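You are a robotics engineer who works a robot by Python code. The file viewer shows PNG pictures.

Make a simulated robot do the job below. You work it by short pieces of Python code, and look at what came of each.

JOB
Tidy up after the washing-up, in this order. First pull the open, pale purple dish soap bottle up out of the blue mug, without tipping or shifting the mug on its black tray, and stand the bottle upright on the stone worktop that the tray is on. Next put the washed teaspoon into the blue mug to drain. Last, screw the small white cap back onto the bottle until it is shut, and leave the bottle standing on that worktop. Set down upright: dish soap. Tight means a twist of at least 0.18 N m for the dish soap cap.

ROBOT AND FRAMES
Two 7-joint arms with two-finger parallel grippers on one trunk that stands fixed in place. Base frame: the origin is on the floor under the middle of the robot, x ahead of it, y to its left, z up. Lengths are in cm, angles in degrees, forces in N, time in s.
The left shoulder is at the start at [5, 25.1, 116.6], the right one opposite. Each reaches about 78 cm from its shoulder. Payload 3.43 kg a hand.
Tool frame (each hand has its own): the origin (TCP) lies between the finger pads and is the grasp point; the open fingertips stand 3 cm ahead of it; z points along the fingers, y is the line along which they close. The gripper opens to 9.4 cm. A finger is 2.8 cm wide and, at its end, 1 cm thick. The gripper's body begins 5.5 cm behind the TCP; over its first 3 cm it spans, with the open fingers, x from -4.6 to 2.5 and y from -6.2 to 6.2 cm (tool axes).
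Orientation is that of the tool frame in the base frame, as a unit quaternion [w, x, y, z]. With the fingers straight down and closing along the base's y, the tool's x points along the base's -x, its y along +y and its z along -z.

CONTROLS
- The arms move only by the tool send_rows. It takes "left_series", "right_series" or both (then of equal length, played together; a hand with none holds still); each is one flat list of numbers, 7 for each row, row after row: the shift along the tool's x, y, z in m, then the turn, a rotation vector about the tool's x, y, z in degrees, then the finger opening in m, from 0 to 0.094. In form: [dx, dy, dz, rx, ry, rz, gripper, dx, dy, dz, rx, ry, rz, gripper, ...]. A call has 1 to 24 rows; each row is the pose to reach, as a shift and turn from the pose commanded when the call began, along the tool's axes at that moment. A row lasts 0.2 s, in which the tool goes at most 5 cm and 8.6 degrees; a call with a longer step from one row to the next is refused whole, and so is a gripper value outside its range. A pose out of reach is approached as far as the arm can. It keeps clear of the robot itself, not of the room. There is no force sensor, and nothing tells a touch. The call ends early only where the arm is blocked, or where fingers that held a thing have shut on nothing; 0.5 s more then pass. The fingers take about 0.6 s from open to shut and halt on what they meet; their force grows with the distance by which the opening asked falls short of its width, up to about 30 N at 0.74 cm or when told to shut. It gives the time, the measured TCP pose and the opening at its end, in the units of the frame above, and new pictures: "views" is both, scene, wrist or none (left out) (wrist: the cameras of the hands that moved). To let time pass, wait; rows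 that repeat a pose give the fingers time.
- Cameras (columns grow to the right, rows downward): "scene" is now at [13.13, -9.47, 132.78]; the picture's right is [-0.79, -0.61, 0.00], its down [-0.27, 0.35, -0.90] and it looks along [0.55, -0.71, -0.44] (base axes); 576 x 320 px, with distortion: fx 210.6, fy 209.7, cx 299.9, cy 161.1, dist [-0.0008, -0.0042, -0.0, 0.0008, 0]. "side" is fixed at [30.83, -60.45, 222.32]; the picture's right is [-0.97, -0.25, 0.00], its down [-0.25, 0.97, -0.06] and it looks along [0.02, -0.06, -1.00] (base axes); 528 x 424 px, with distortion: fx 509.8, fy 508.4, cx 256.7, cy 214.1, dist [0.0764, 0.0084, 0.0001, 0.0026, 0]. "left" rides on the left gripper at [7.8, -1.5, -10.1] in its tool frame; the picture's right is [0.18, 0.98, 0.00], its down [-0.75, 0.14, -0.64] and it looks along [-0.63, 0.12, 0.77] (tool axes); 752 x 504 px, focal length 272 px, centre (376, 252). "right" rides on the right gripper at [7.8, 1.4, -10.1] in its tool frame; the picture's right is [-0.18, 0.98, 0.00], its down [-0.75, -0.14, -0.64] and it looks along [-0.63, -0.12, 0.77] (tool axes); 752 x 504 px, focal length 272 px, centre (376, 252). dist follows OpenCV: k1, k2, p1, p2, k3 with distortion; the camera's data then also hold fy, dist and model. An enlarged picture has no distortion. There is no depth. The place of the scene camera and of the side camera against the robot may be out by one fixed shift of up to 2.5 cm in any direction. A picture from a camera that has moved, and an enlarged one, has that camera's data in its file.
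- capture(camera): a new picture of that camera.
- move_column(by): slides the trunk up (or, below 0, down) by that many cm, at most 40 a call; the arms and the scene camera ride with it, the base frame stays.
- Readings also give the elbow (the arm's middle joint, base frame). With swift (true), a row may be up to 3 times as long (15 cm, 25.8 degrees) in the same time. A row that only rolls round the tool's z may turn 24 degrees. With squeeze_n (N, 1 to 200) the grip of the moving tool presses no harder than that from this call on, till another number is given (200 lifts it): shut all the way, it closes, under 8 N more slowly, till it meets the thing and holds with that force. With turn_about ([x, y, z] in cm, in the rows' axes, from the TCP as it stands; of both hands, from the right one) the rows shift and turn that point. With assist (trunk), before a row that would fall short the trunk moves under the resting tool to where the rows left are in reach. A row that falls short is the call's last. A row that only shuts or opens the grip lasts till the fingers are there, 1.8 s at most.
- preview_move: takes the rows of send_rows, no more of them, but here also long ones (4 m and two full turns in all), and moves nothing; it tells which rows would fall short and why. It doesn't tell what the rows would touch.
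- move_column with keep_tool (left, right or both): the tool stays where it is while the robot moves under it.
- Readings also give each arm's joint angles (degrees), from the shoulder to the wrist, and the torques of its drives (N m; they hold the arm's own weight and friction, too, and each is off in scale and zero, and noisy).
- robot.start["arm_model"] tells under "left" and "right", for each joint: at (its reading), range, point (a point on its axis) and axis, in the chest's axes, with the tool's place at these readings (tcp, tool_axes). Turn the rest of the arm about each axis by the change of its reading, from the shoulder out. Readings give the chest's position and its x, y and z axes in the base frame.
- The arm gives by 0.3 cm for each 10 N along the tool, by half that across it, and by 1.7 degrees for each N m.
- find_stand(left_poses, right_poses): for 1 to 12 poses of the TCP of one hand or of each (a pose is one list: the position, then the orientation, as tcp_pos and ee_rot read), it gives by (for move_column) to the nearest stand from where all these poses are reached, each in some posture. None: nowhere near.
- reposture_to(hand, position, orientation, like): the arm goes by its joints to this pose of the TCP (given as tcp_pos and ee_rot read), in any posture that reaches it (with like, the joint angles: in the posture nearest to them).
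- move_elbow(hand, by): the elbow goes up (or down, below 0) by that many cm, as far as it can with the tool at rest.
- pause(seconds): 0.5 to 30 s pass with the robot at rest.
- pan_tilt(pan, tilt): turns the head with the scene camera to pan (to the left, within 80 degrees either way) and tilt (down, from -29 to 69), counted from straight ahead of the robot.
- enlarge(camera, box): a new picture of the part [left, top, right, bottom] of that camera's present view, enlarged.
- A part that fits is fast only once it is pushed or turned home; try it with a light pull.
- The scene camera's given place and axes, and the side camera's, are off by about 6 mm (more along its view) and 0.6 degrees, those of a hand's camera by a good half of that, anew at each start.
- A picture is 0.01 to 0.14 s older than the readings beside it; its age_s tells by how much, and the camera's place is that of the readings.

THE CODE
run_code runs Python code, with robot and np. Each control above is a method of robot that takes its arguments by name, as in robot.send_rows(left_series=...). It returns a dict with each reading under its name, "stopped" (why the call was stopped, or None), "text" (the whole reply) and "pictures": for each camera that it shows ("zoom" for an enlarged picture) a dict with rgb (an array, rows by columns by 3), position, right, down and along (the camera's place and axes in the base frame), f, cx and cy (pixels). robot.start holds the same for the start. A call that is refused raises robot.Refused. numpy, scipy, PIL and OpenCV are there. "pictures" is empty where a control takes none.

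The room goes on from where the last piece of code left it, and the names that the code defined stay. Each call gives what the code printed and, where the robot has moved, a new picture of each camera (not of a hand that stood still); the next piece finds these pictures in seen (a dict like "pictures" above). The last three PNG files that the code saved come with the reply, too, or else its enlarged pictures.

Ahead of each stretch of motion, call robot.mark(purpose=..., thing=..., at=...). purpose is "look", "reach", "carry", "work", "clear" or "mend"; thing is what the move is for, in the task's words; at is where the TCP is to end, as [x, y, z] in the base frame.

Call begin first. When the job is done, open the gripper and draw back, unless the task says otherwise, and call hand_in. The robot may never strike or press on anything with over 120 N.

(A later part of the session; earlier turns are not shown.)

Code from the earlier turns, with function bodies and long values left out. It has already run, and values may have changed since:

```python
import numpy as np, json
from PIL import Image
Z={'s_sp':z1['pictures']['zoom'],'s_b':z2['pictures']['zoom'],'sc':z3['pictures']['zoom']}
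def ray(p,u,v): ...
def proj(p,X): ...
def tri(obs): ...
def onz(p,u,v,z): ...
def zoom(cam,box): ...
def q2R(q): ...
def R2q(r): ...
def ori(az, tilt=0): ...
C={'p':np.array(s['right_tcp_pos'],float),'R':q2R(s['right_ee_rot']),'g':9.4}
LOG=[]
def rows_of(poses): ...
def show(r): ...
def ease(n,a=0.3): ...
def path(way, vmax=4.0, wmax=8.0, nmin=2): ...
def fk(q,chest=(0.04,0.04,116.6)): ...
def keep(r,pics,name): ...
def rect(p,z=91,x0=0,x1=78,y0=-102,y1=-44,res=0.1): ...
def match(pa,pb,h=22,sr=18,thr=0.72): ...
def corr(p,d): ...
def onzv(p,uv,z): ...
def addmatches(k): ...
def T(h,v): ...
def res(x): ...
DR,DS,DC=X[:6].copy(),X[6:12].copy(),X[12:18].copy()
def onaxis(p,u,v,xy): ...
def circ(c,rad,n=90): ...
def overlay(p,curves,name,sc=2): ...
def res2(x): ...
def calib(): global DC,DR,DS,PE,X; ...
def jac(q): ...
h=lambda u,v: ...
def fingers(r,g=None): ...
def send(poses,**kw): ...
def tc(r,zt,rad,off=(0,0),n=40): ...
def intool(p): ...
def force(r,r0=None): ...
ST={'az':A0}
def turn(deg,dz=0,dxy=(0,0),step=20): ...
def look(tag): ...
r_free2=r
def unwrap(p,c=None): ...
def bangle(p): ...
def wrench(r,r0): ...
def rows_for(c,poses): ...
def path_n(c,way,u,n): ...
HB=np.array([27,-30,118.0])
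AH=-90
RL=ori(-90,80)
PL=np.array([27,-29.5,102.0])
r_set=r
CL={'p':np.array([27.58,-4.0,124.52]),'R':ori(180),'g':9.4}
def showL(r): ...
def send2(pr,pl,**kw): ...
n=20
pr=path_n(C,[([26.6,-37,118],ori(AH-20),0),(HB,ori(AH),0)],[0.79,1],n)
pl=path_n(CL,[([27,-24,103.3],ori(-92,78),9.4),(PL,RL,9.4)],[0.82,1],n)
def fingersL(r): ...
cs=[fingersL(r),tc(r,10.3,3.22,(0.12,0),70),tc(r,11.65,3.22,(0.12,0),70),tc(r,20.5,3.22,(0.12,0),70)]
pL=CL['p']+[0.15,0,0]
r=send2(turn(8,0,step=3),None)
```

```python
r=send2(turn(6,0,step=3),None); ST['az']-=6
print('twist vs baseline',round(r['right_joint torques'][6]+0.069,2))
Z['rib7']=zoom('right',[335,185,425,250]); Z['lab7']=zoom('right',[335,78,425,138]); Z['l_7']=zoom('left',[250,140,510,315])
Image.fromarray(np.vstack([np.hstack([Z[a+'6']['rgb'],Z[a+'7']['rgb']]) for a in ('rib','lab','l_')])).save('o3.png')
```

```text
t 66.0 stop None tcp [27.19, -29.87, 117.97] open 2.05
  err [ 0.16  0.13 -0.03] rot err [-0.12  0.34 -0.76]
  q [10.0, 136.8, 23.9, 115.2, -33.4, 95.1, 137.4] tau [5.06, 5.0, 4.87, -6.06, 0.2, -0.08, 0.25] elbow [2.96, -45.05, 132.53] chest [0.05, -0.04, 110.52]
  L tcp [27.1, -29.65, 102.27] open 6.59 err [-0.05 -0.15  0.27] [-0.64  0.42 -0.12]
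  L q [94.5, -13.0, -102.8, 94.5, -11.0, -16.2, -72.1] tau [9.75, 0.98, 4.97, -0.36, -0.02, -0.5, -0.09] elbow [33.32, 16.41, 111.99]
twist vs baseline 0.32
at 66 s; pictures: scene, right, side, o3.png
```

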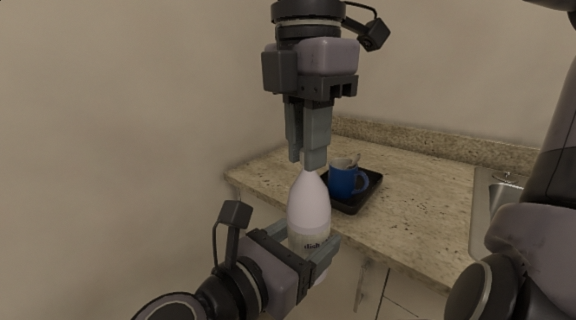

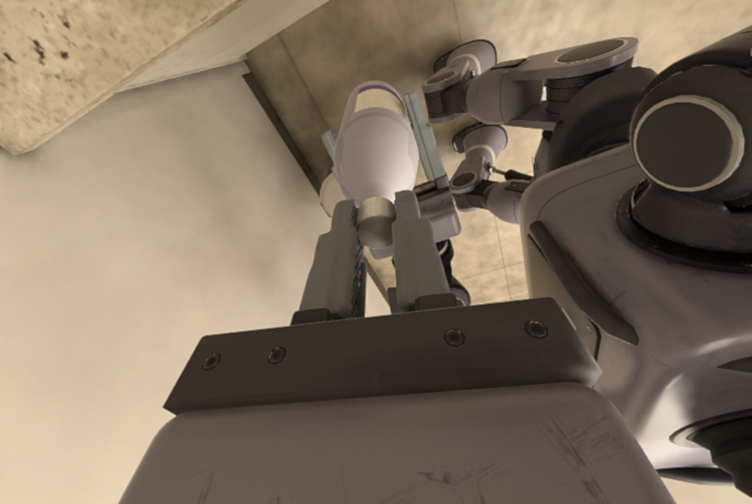

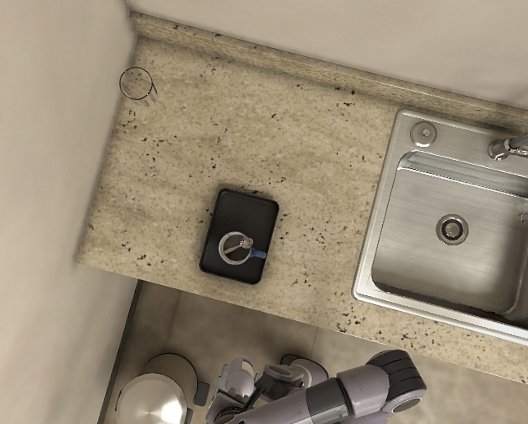

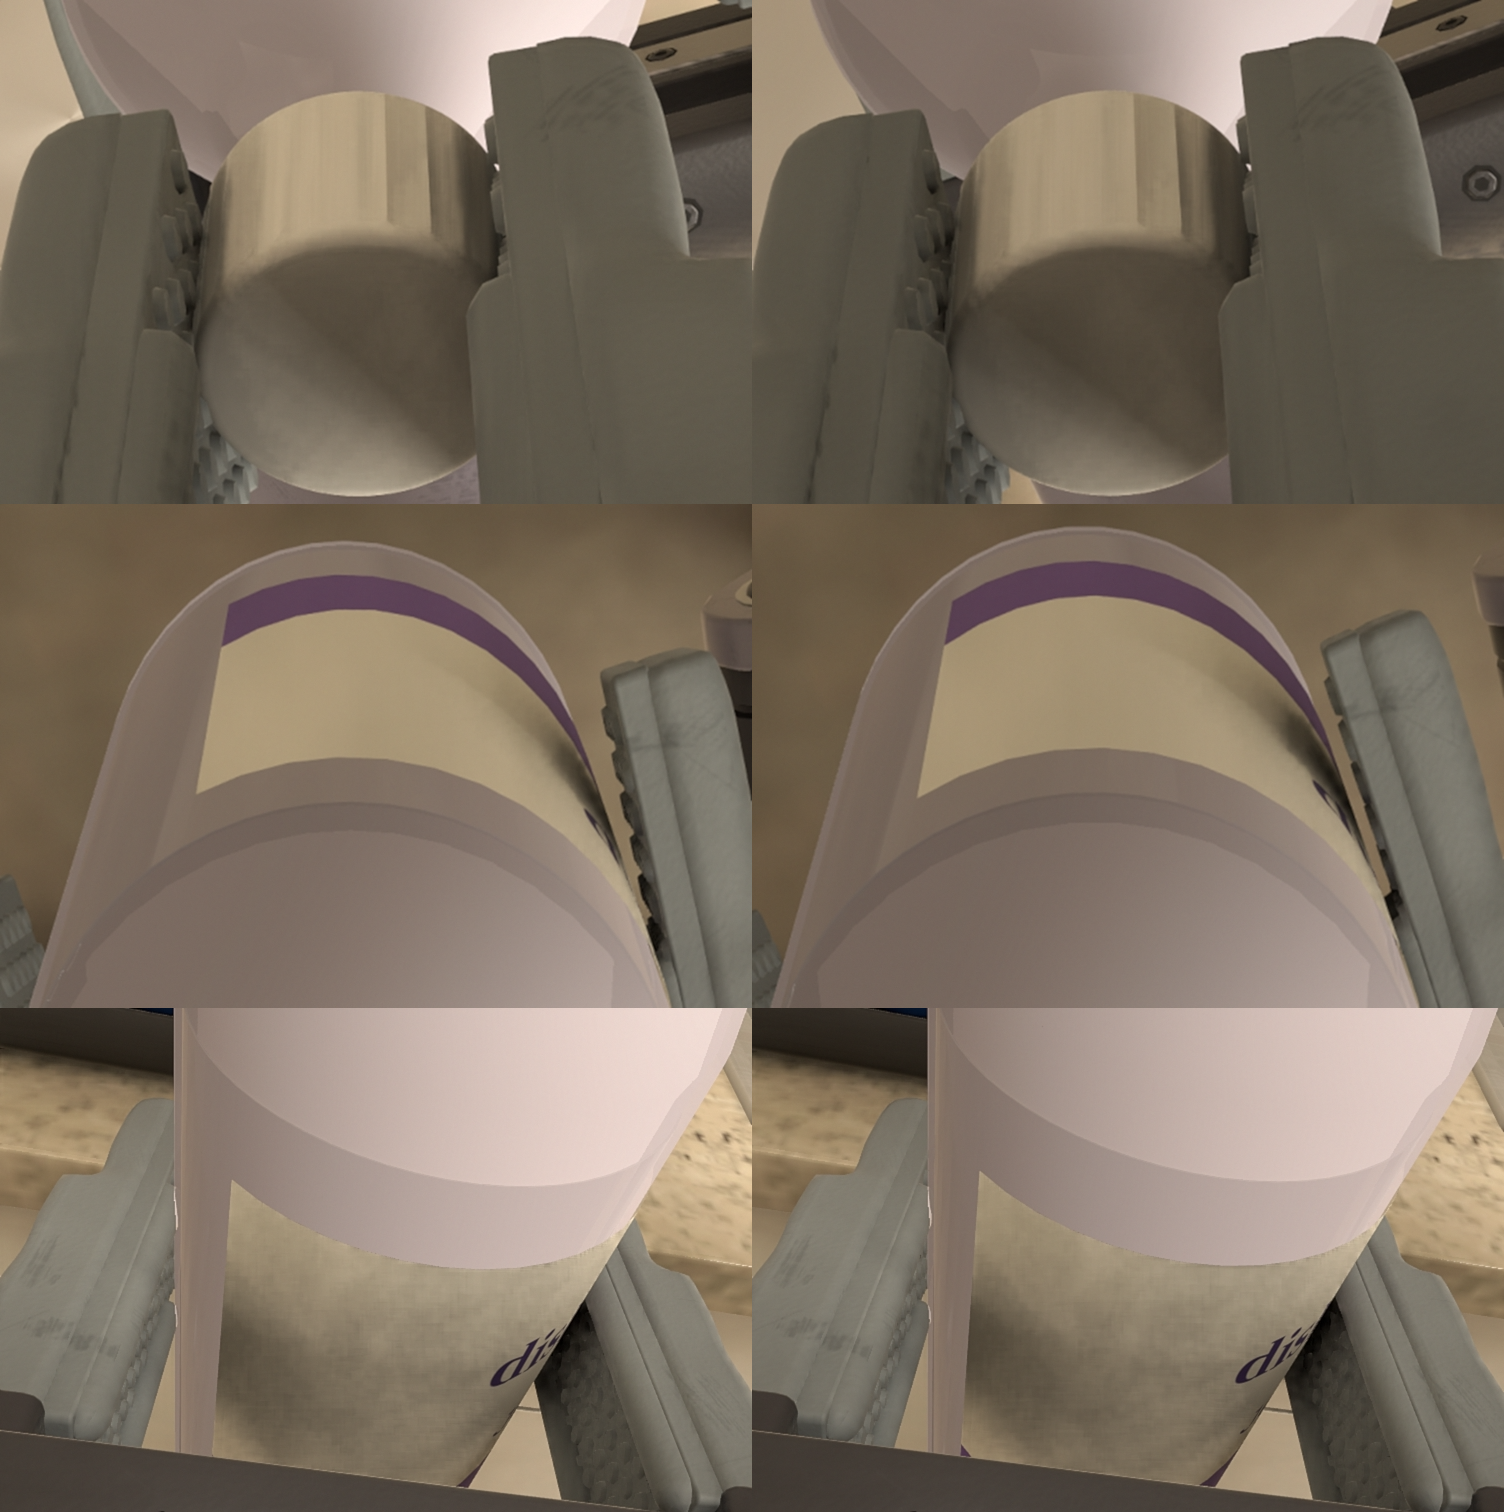

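```python
robot.mark(purpose='clear',thing='dish soap bottle',at=[27,-22,103])
r=send2(None,[(CL['p'],RL,9.4)])
Z['lab8']=zoom('right',[335,78,425,138]); Z['r_h8']=zoom('right',[290,75,470,195])
def tilt_overlay(p,tx,ty,name):
    ax=lambda z:[0.12+tx*(z-2.2),ty*(z-2.2),z]
    overlay(intool(p),[circ(ax(z),rad,80) for z,rad in ((12.1,3.3),(20.9,3.3),(23.2,3.25))],name,2)
tilt_overlay(Z['lab8'],0,0,'o1.png'); tilt_overlay(Z['lab4'],0,0,'o2.png')
print((ori(ST['az']).inv()*q2R(r['right_ee_rot'])).as_rotvec(degrees=True),(ori(-189).inv()*q2R(r_set['right_ee_rot'])).as_rotvec(degrees=True))
```

```text
t 66.8 stop None tcp [27.08, -29.98, 117.97] open 2.05
  err [ 0.05  0.02 -0.03] rot err [0.   0.   0.13]
  q [10.3, 136.8, 23.6, 115.0, -33.2, 95.1, 138.0] tau [5.0, 4.12, 4.19, -4.74, -0.14, 0.01, -0.04] elbow [2.8, -45.08, 132.68] chest [0.05, -0.05, 110.52]
  L tcp [27.2, -29.62, 102.19] open 9.38 err [ 0.05 -0.12  0.19] [-0.29 -0.04 -0.03]
  L q [95.0, -13.3, -103.2, 94.8, -10.5, -17.1, -72.1] tau [10.2, 0.39, 6.44, -0.69, -0.19, -0.38, -0.03] elbow [33.69, 16.25, 112.47]
[0.        0.        0.1294735] [ 0.07829529 -0.46606292 -0.510273  ]
at 67 s; pictures: scene, left, side, o1.png, o2.png
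```

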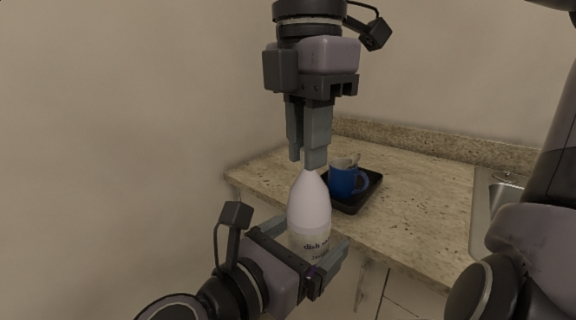

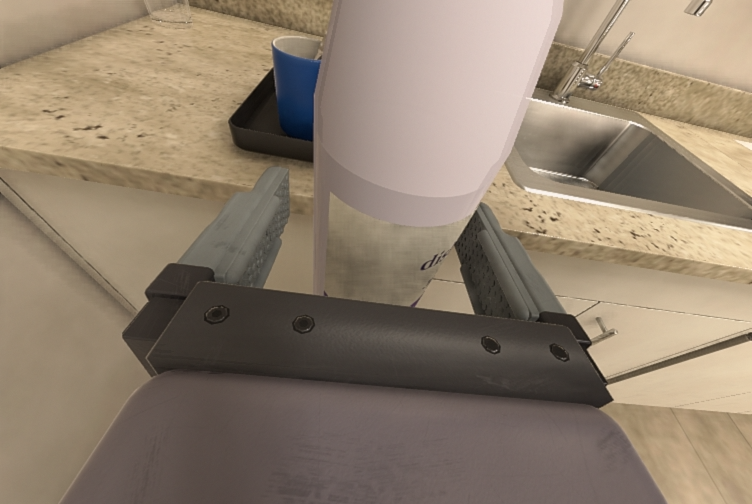

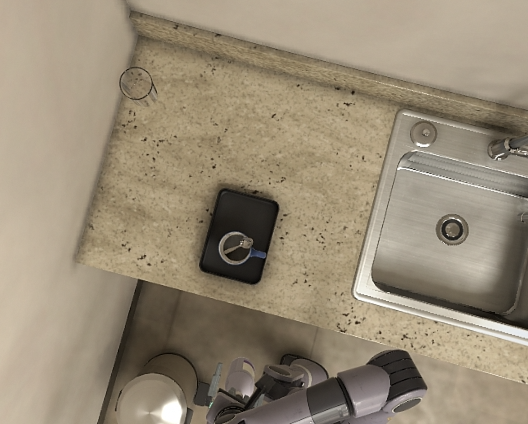

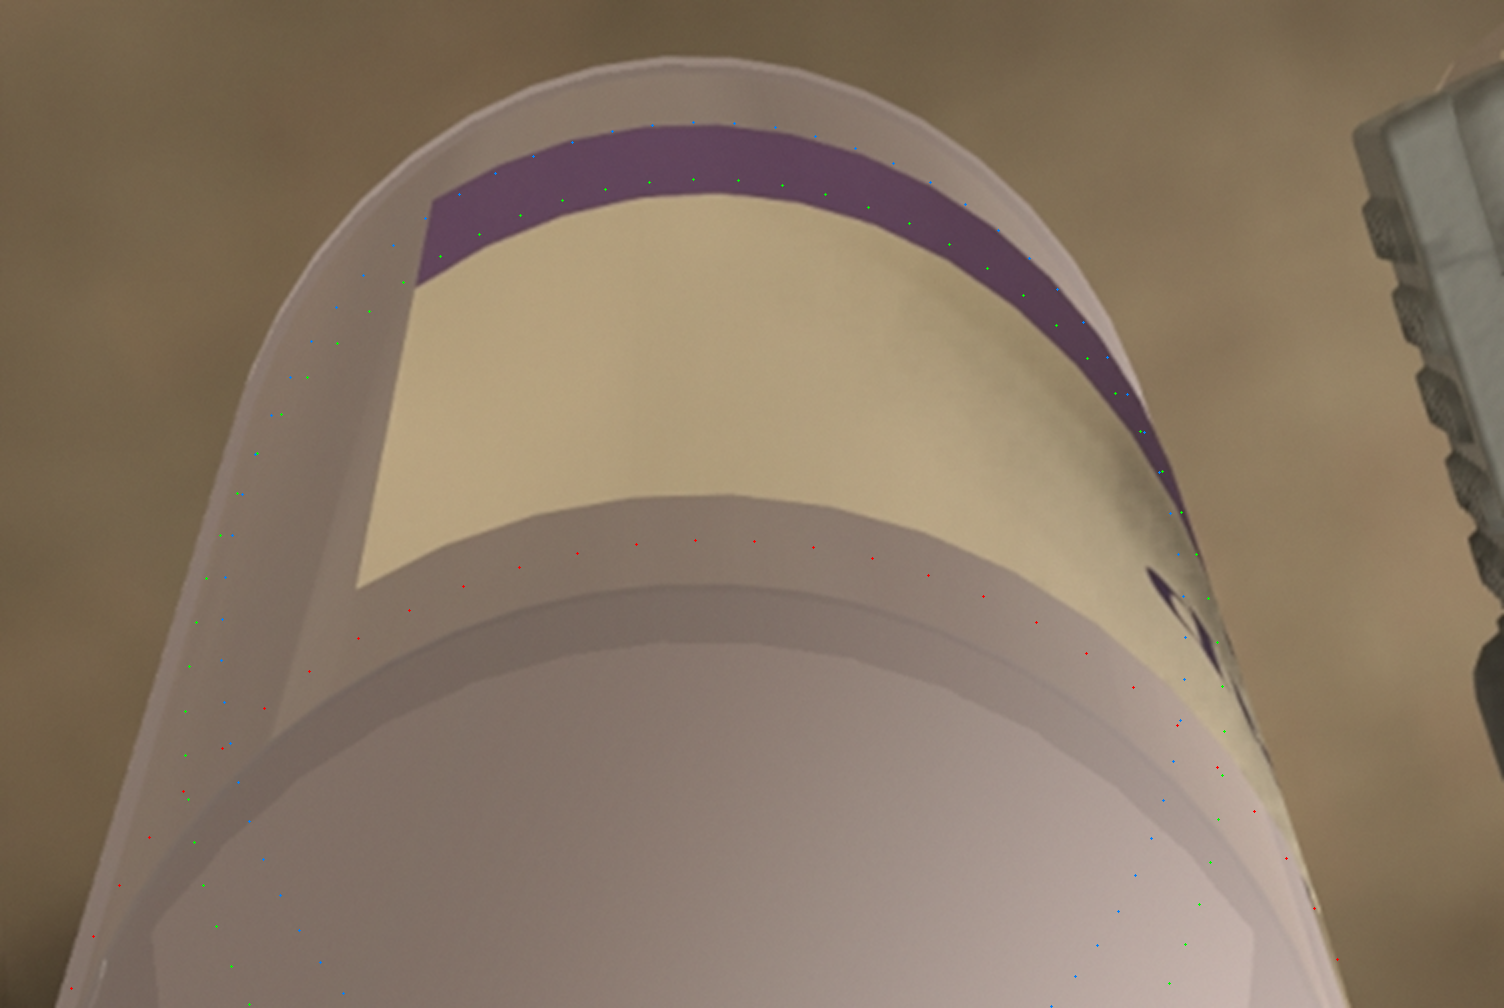

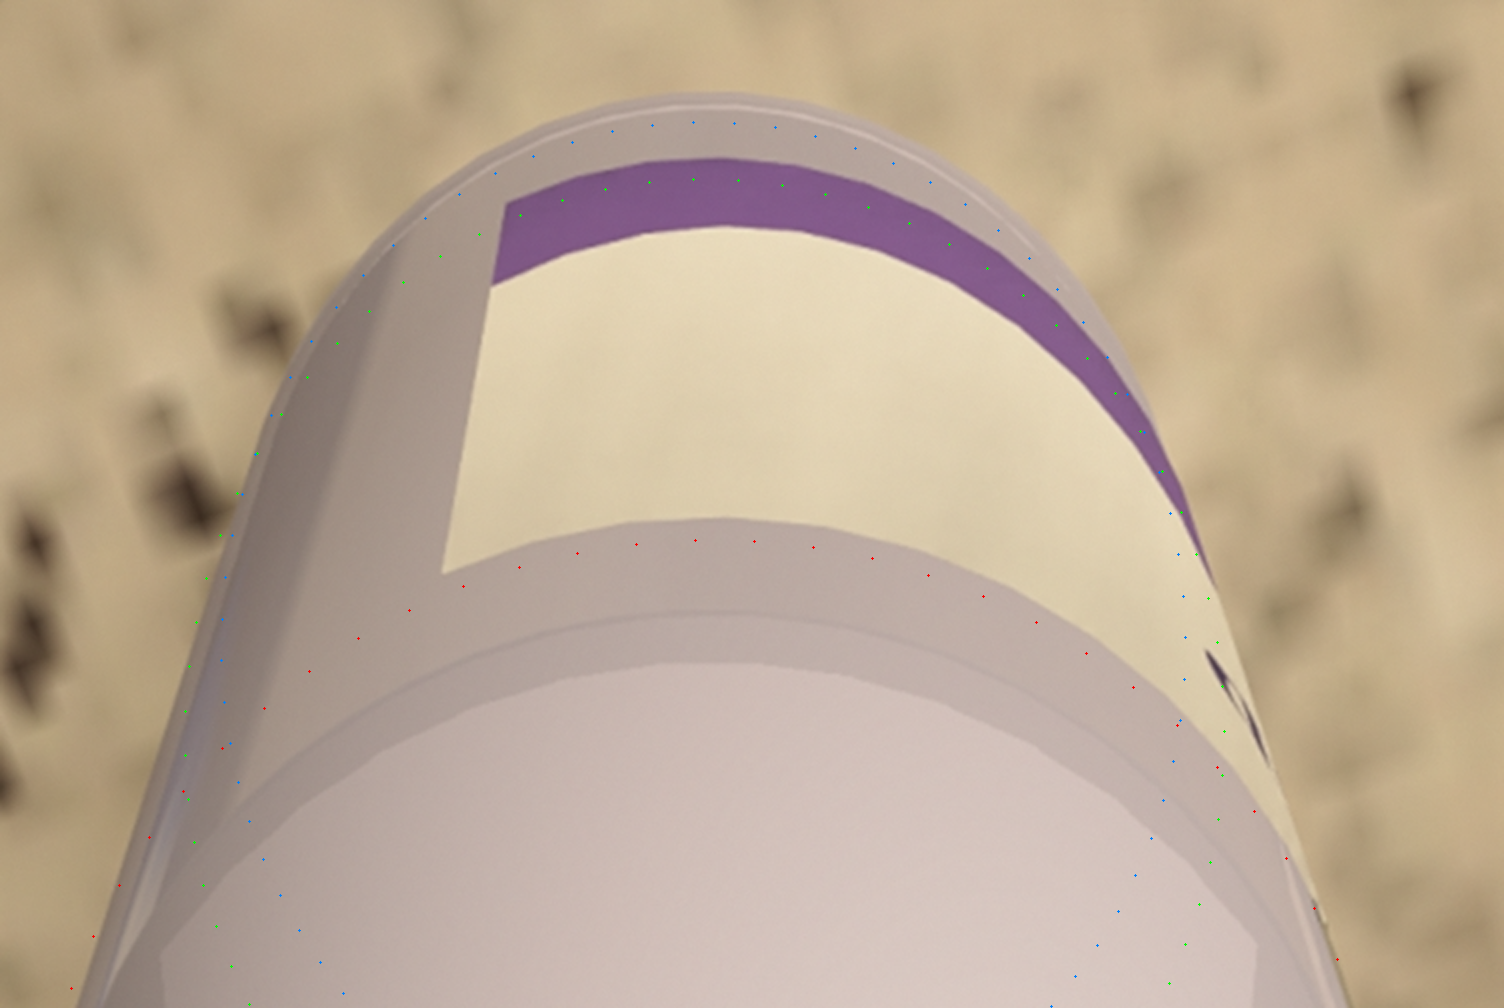

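```python
AE=-170; RE=ori(AE,-1.0); PE_=np.array([17.5,-58,114.75]); n=19
pr=path_n(C,[([26.6,-35.5,118.1],ori(ST['az']-12,-0.2),0),([20.5,-51.5,118],ori(AE+12,-0.8),0),([17.7,-57.6,116.9],RE,0),(PE_,RE,0)],[0.2,0.66,0.87,1],n)
pl=path_n(CL,[(CL['p']+[0,7,1.2],RL,9.4),(CL['p']+[0,7,1.2],RL,9.4)],[0.45,1],n)
robot.mark(purpose='carry',thing='dish soap bottle',at=[float(v) for v in PE_])
r=send2(pr,pl,views='wrist')
print(force(r,r_free2))
Z['sc_e']=zoom('scene',[390,170,470,240])
```

```text
max step 2.55 5.82
max step 1.36 0.0
t 71.0 stop None tcp [17.42, -58.0, 114.63] open 2.05
  err [-0.08 -0.   -0.12] rot err [-0.01 -0.15  0.13]
  q [47.0, 134.1, -35.6, 96.7, -57.9, 103.7, 151.0] tau [-0.28, 7.7, 6.76, -2.8, -0.01, 0.04, -0.04] elbow [-8.64, -47.12, 125.34] chest [0.03, 0.03, 110.73]
  L tcp [27.33, -22.65, 103.2] open 9.38 err [ 0.18 -0.15  0.  ] [-0.18  0.08 -0.04]
  L q [97.4, -0.2, -103.5, 110.2, -11.2, -19.4, -72.2] tau [10.18, 0.9, 6.71, -0.49, -0.3, -0.31, -0.07] elbow [34.88, 23.13, 113.78]
(-1.5, 0.09)
at 71 s; pictures: scene, right, left, side, 233_zoom.png
```

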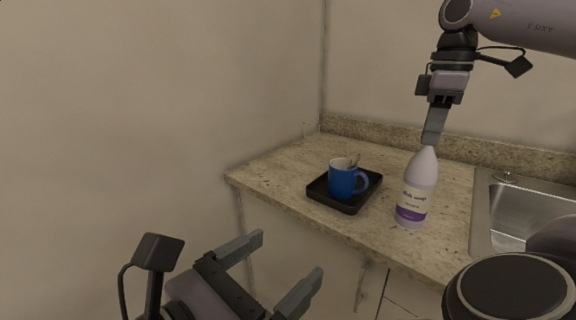

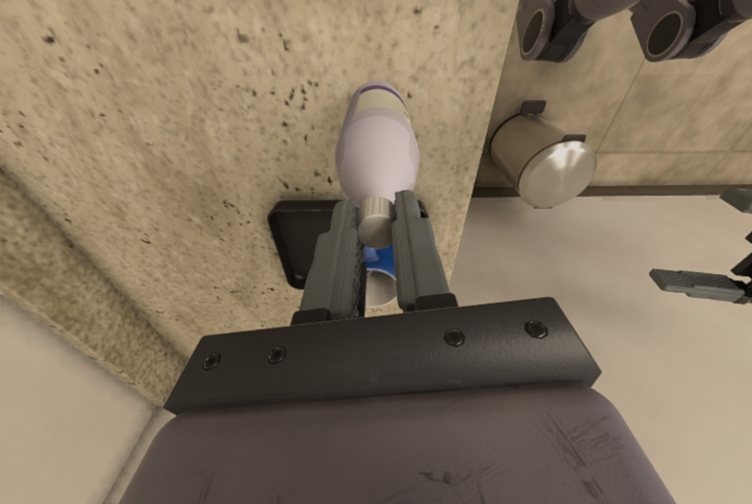

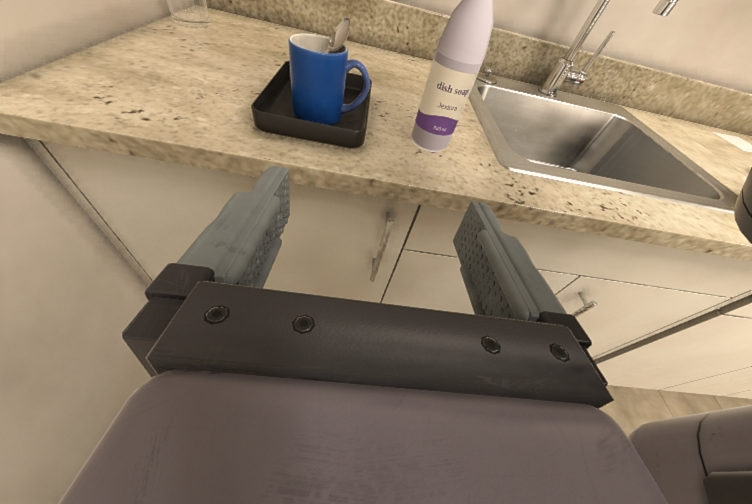

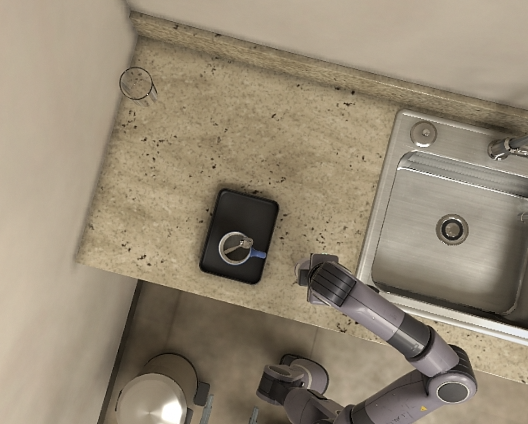

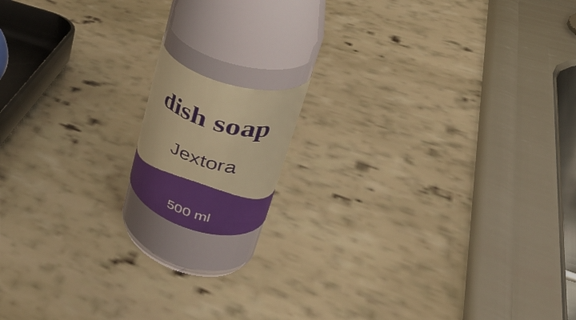

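```python
robot.mark(purpose='clear',thing='dish soap bottle',at=[22,-47,122])
r=send([(C['p']+[0,0,-0.05],RE,5.0)])
assert r['right_opening']>4
r=send(path([(C['p']+[0.1,0.1,4.2],RE,7.5),([22,-47,122],ori(AE+20),9.4)],vmax=3),views='wrist')
Z['f1']=zoom('scene',[290,110,460,240]); Z['f2']=zoom('scene',[400,115,465,160]); Z['f3']=zoom('side',[185,180,345,300])
fm=zoom('side',[195,215,280,285])
Image.fromarray(np.hstack([Z['s_b2']['rgb'],fm['rgb']])).save('o1.png'); overlay(Z['f1'],[],'o2.png',2); overlay(Z['f2'],[],'o3.png',1)
```

```text
t 72.0 stop None tcp [17.43, -58.0, 114.63] open 4.96
  err [-0.07 -0.   -0.07] rot err [-0.01 -0.15  0.13]
  q [47.0, 134.1, -35.6, 96.6, -57.9, 103.6, 150.9] tau [-0.74, 6.31, 5.61, -2.34, -0.06, 0.03, -0.07] elbow [-8.64, -47.12, 125.34] chest [0.02, 0.06, 110.73]
t 74.4 stop None tcp [22.06, -46.92, 121.9] open 9.39
  err [ 0.06  0.08 -0.1 ] rot err [ 0.25 -0.05  0.34]
  q [31.7, 137.4, -8.6, 99.3, -43.5, 109.0, 150.2] tau [1.62, 6.56, 4.2, -3.53, -0.04, 0.15, -0.13] elbow [-4.76, -45.37, 130.29] chest [0.04, 0.07, 110.53]
at 74 s; pictures: scene, right, side, o1.png, o2.png, o3.png
```

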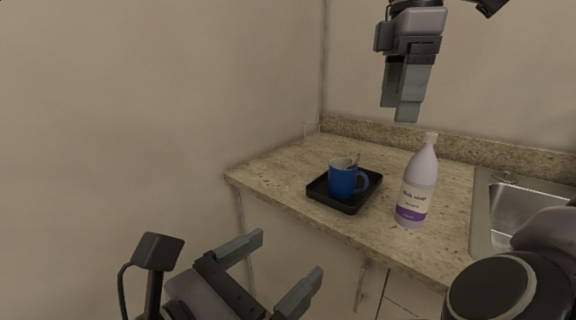

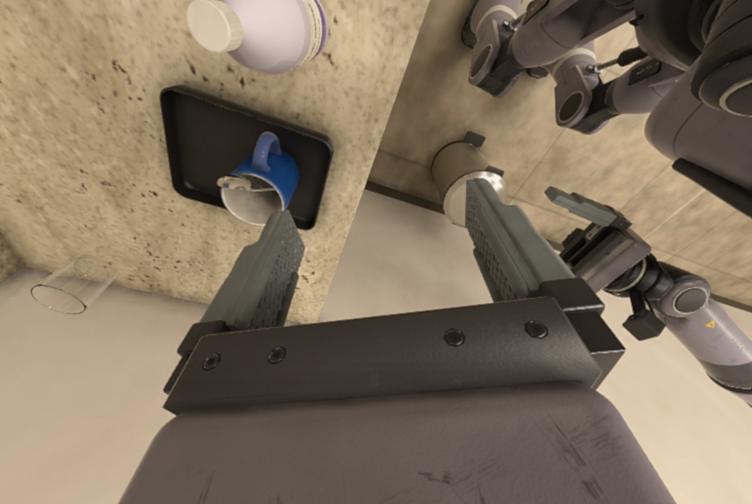

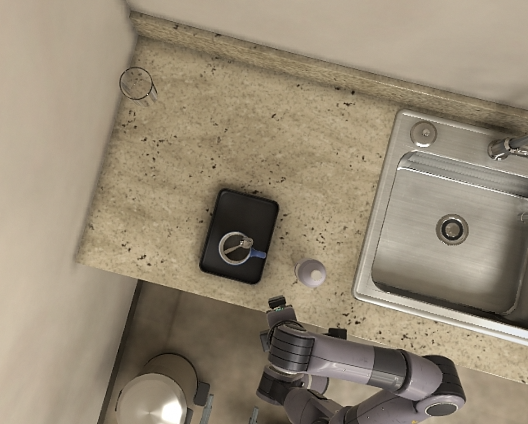

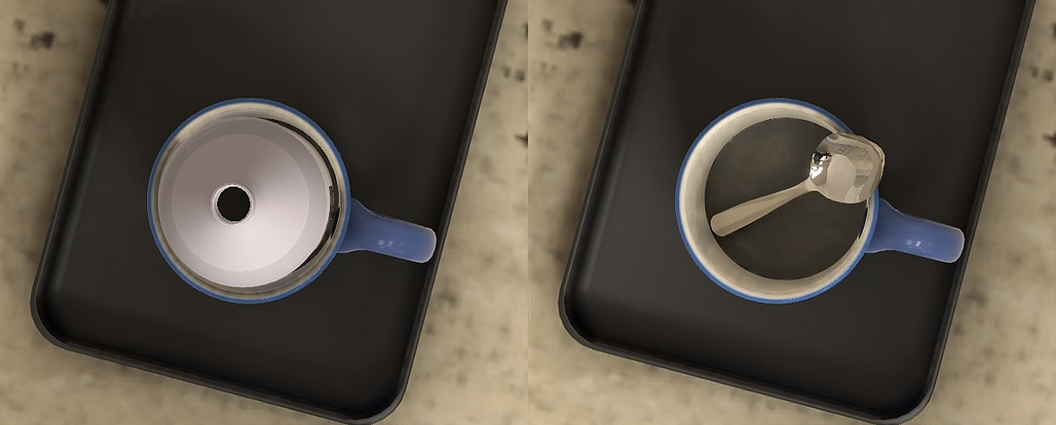

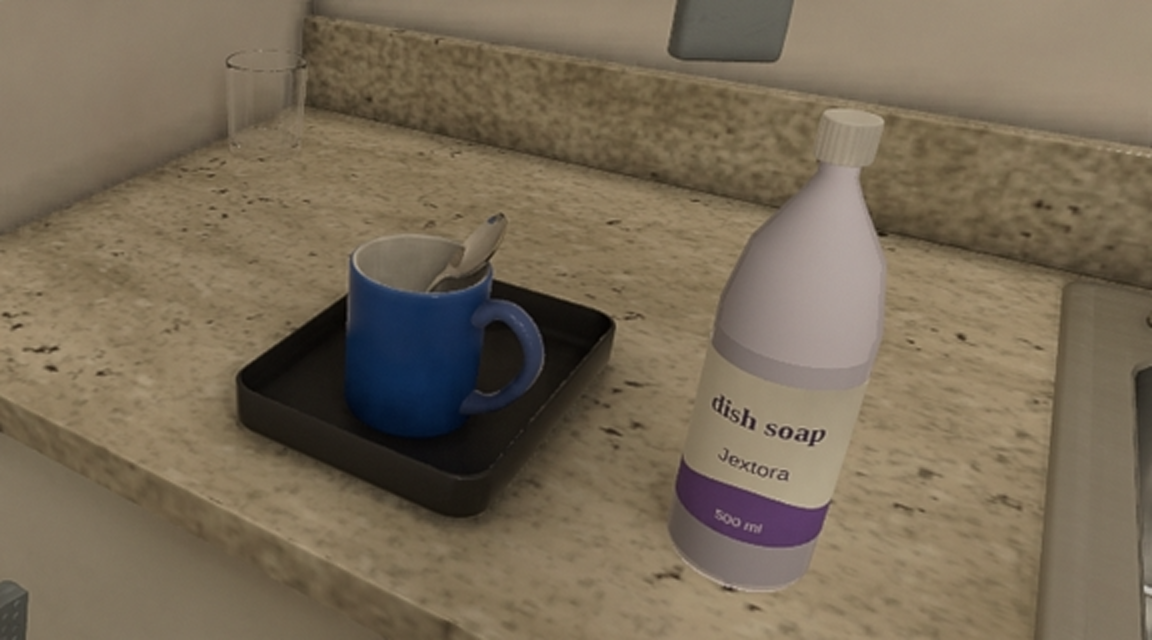

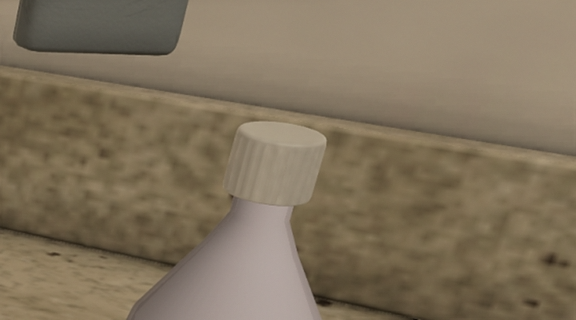

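Request:
hand_in()

```text
Handed in.
```

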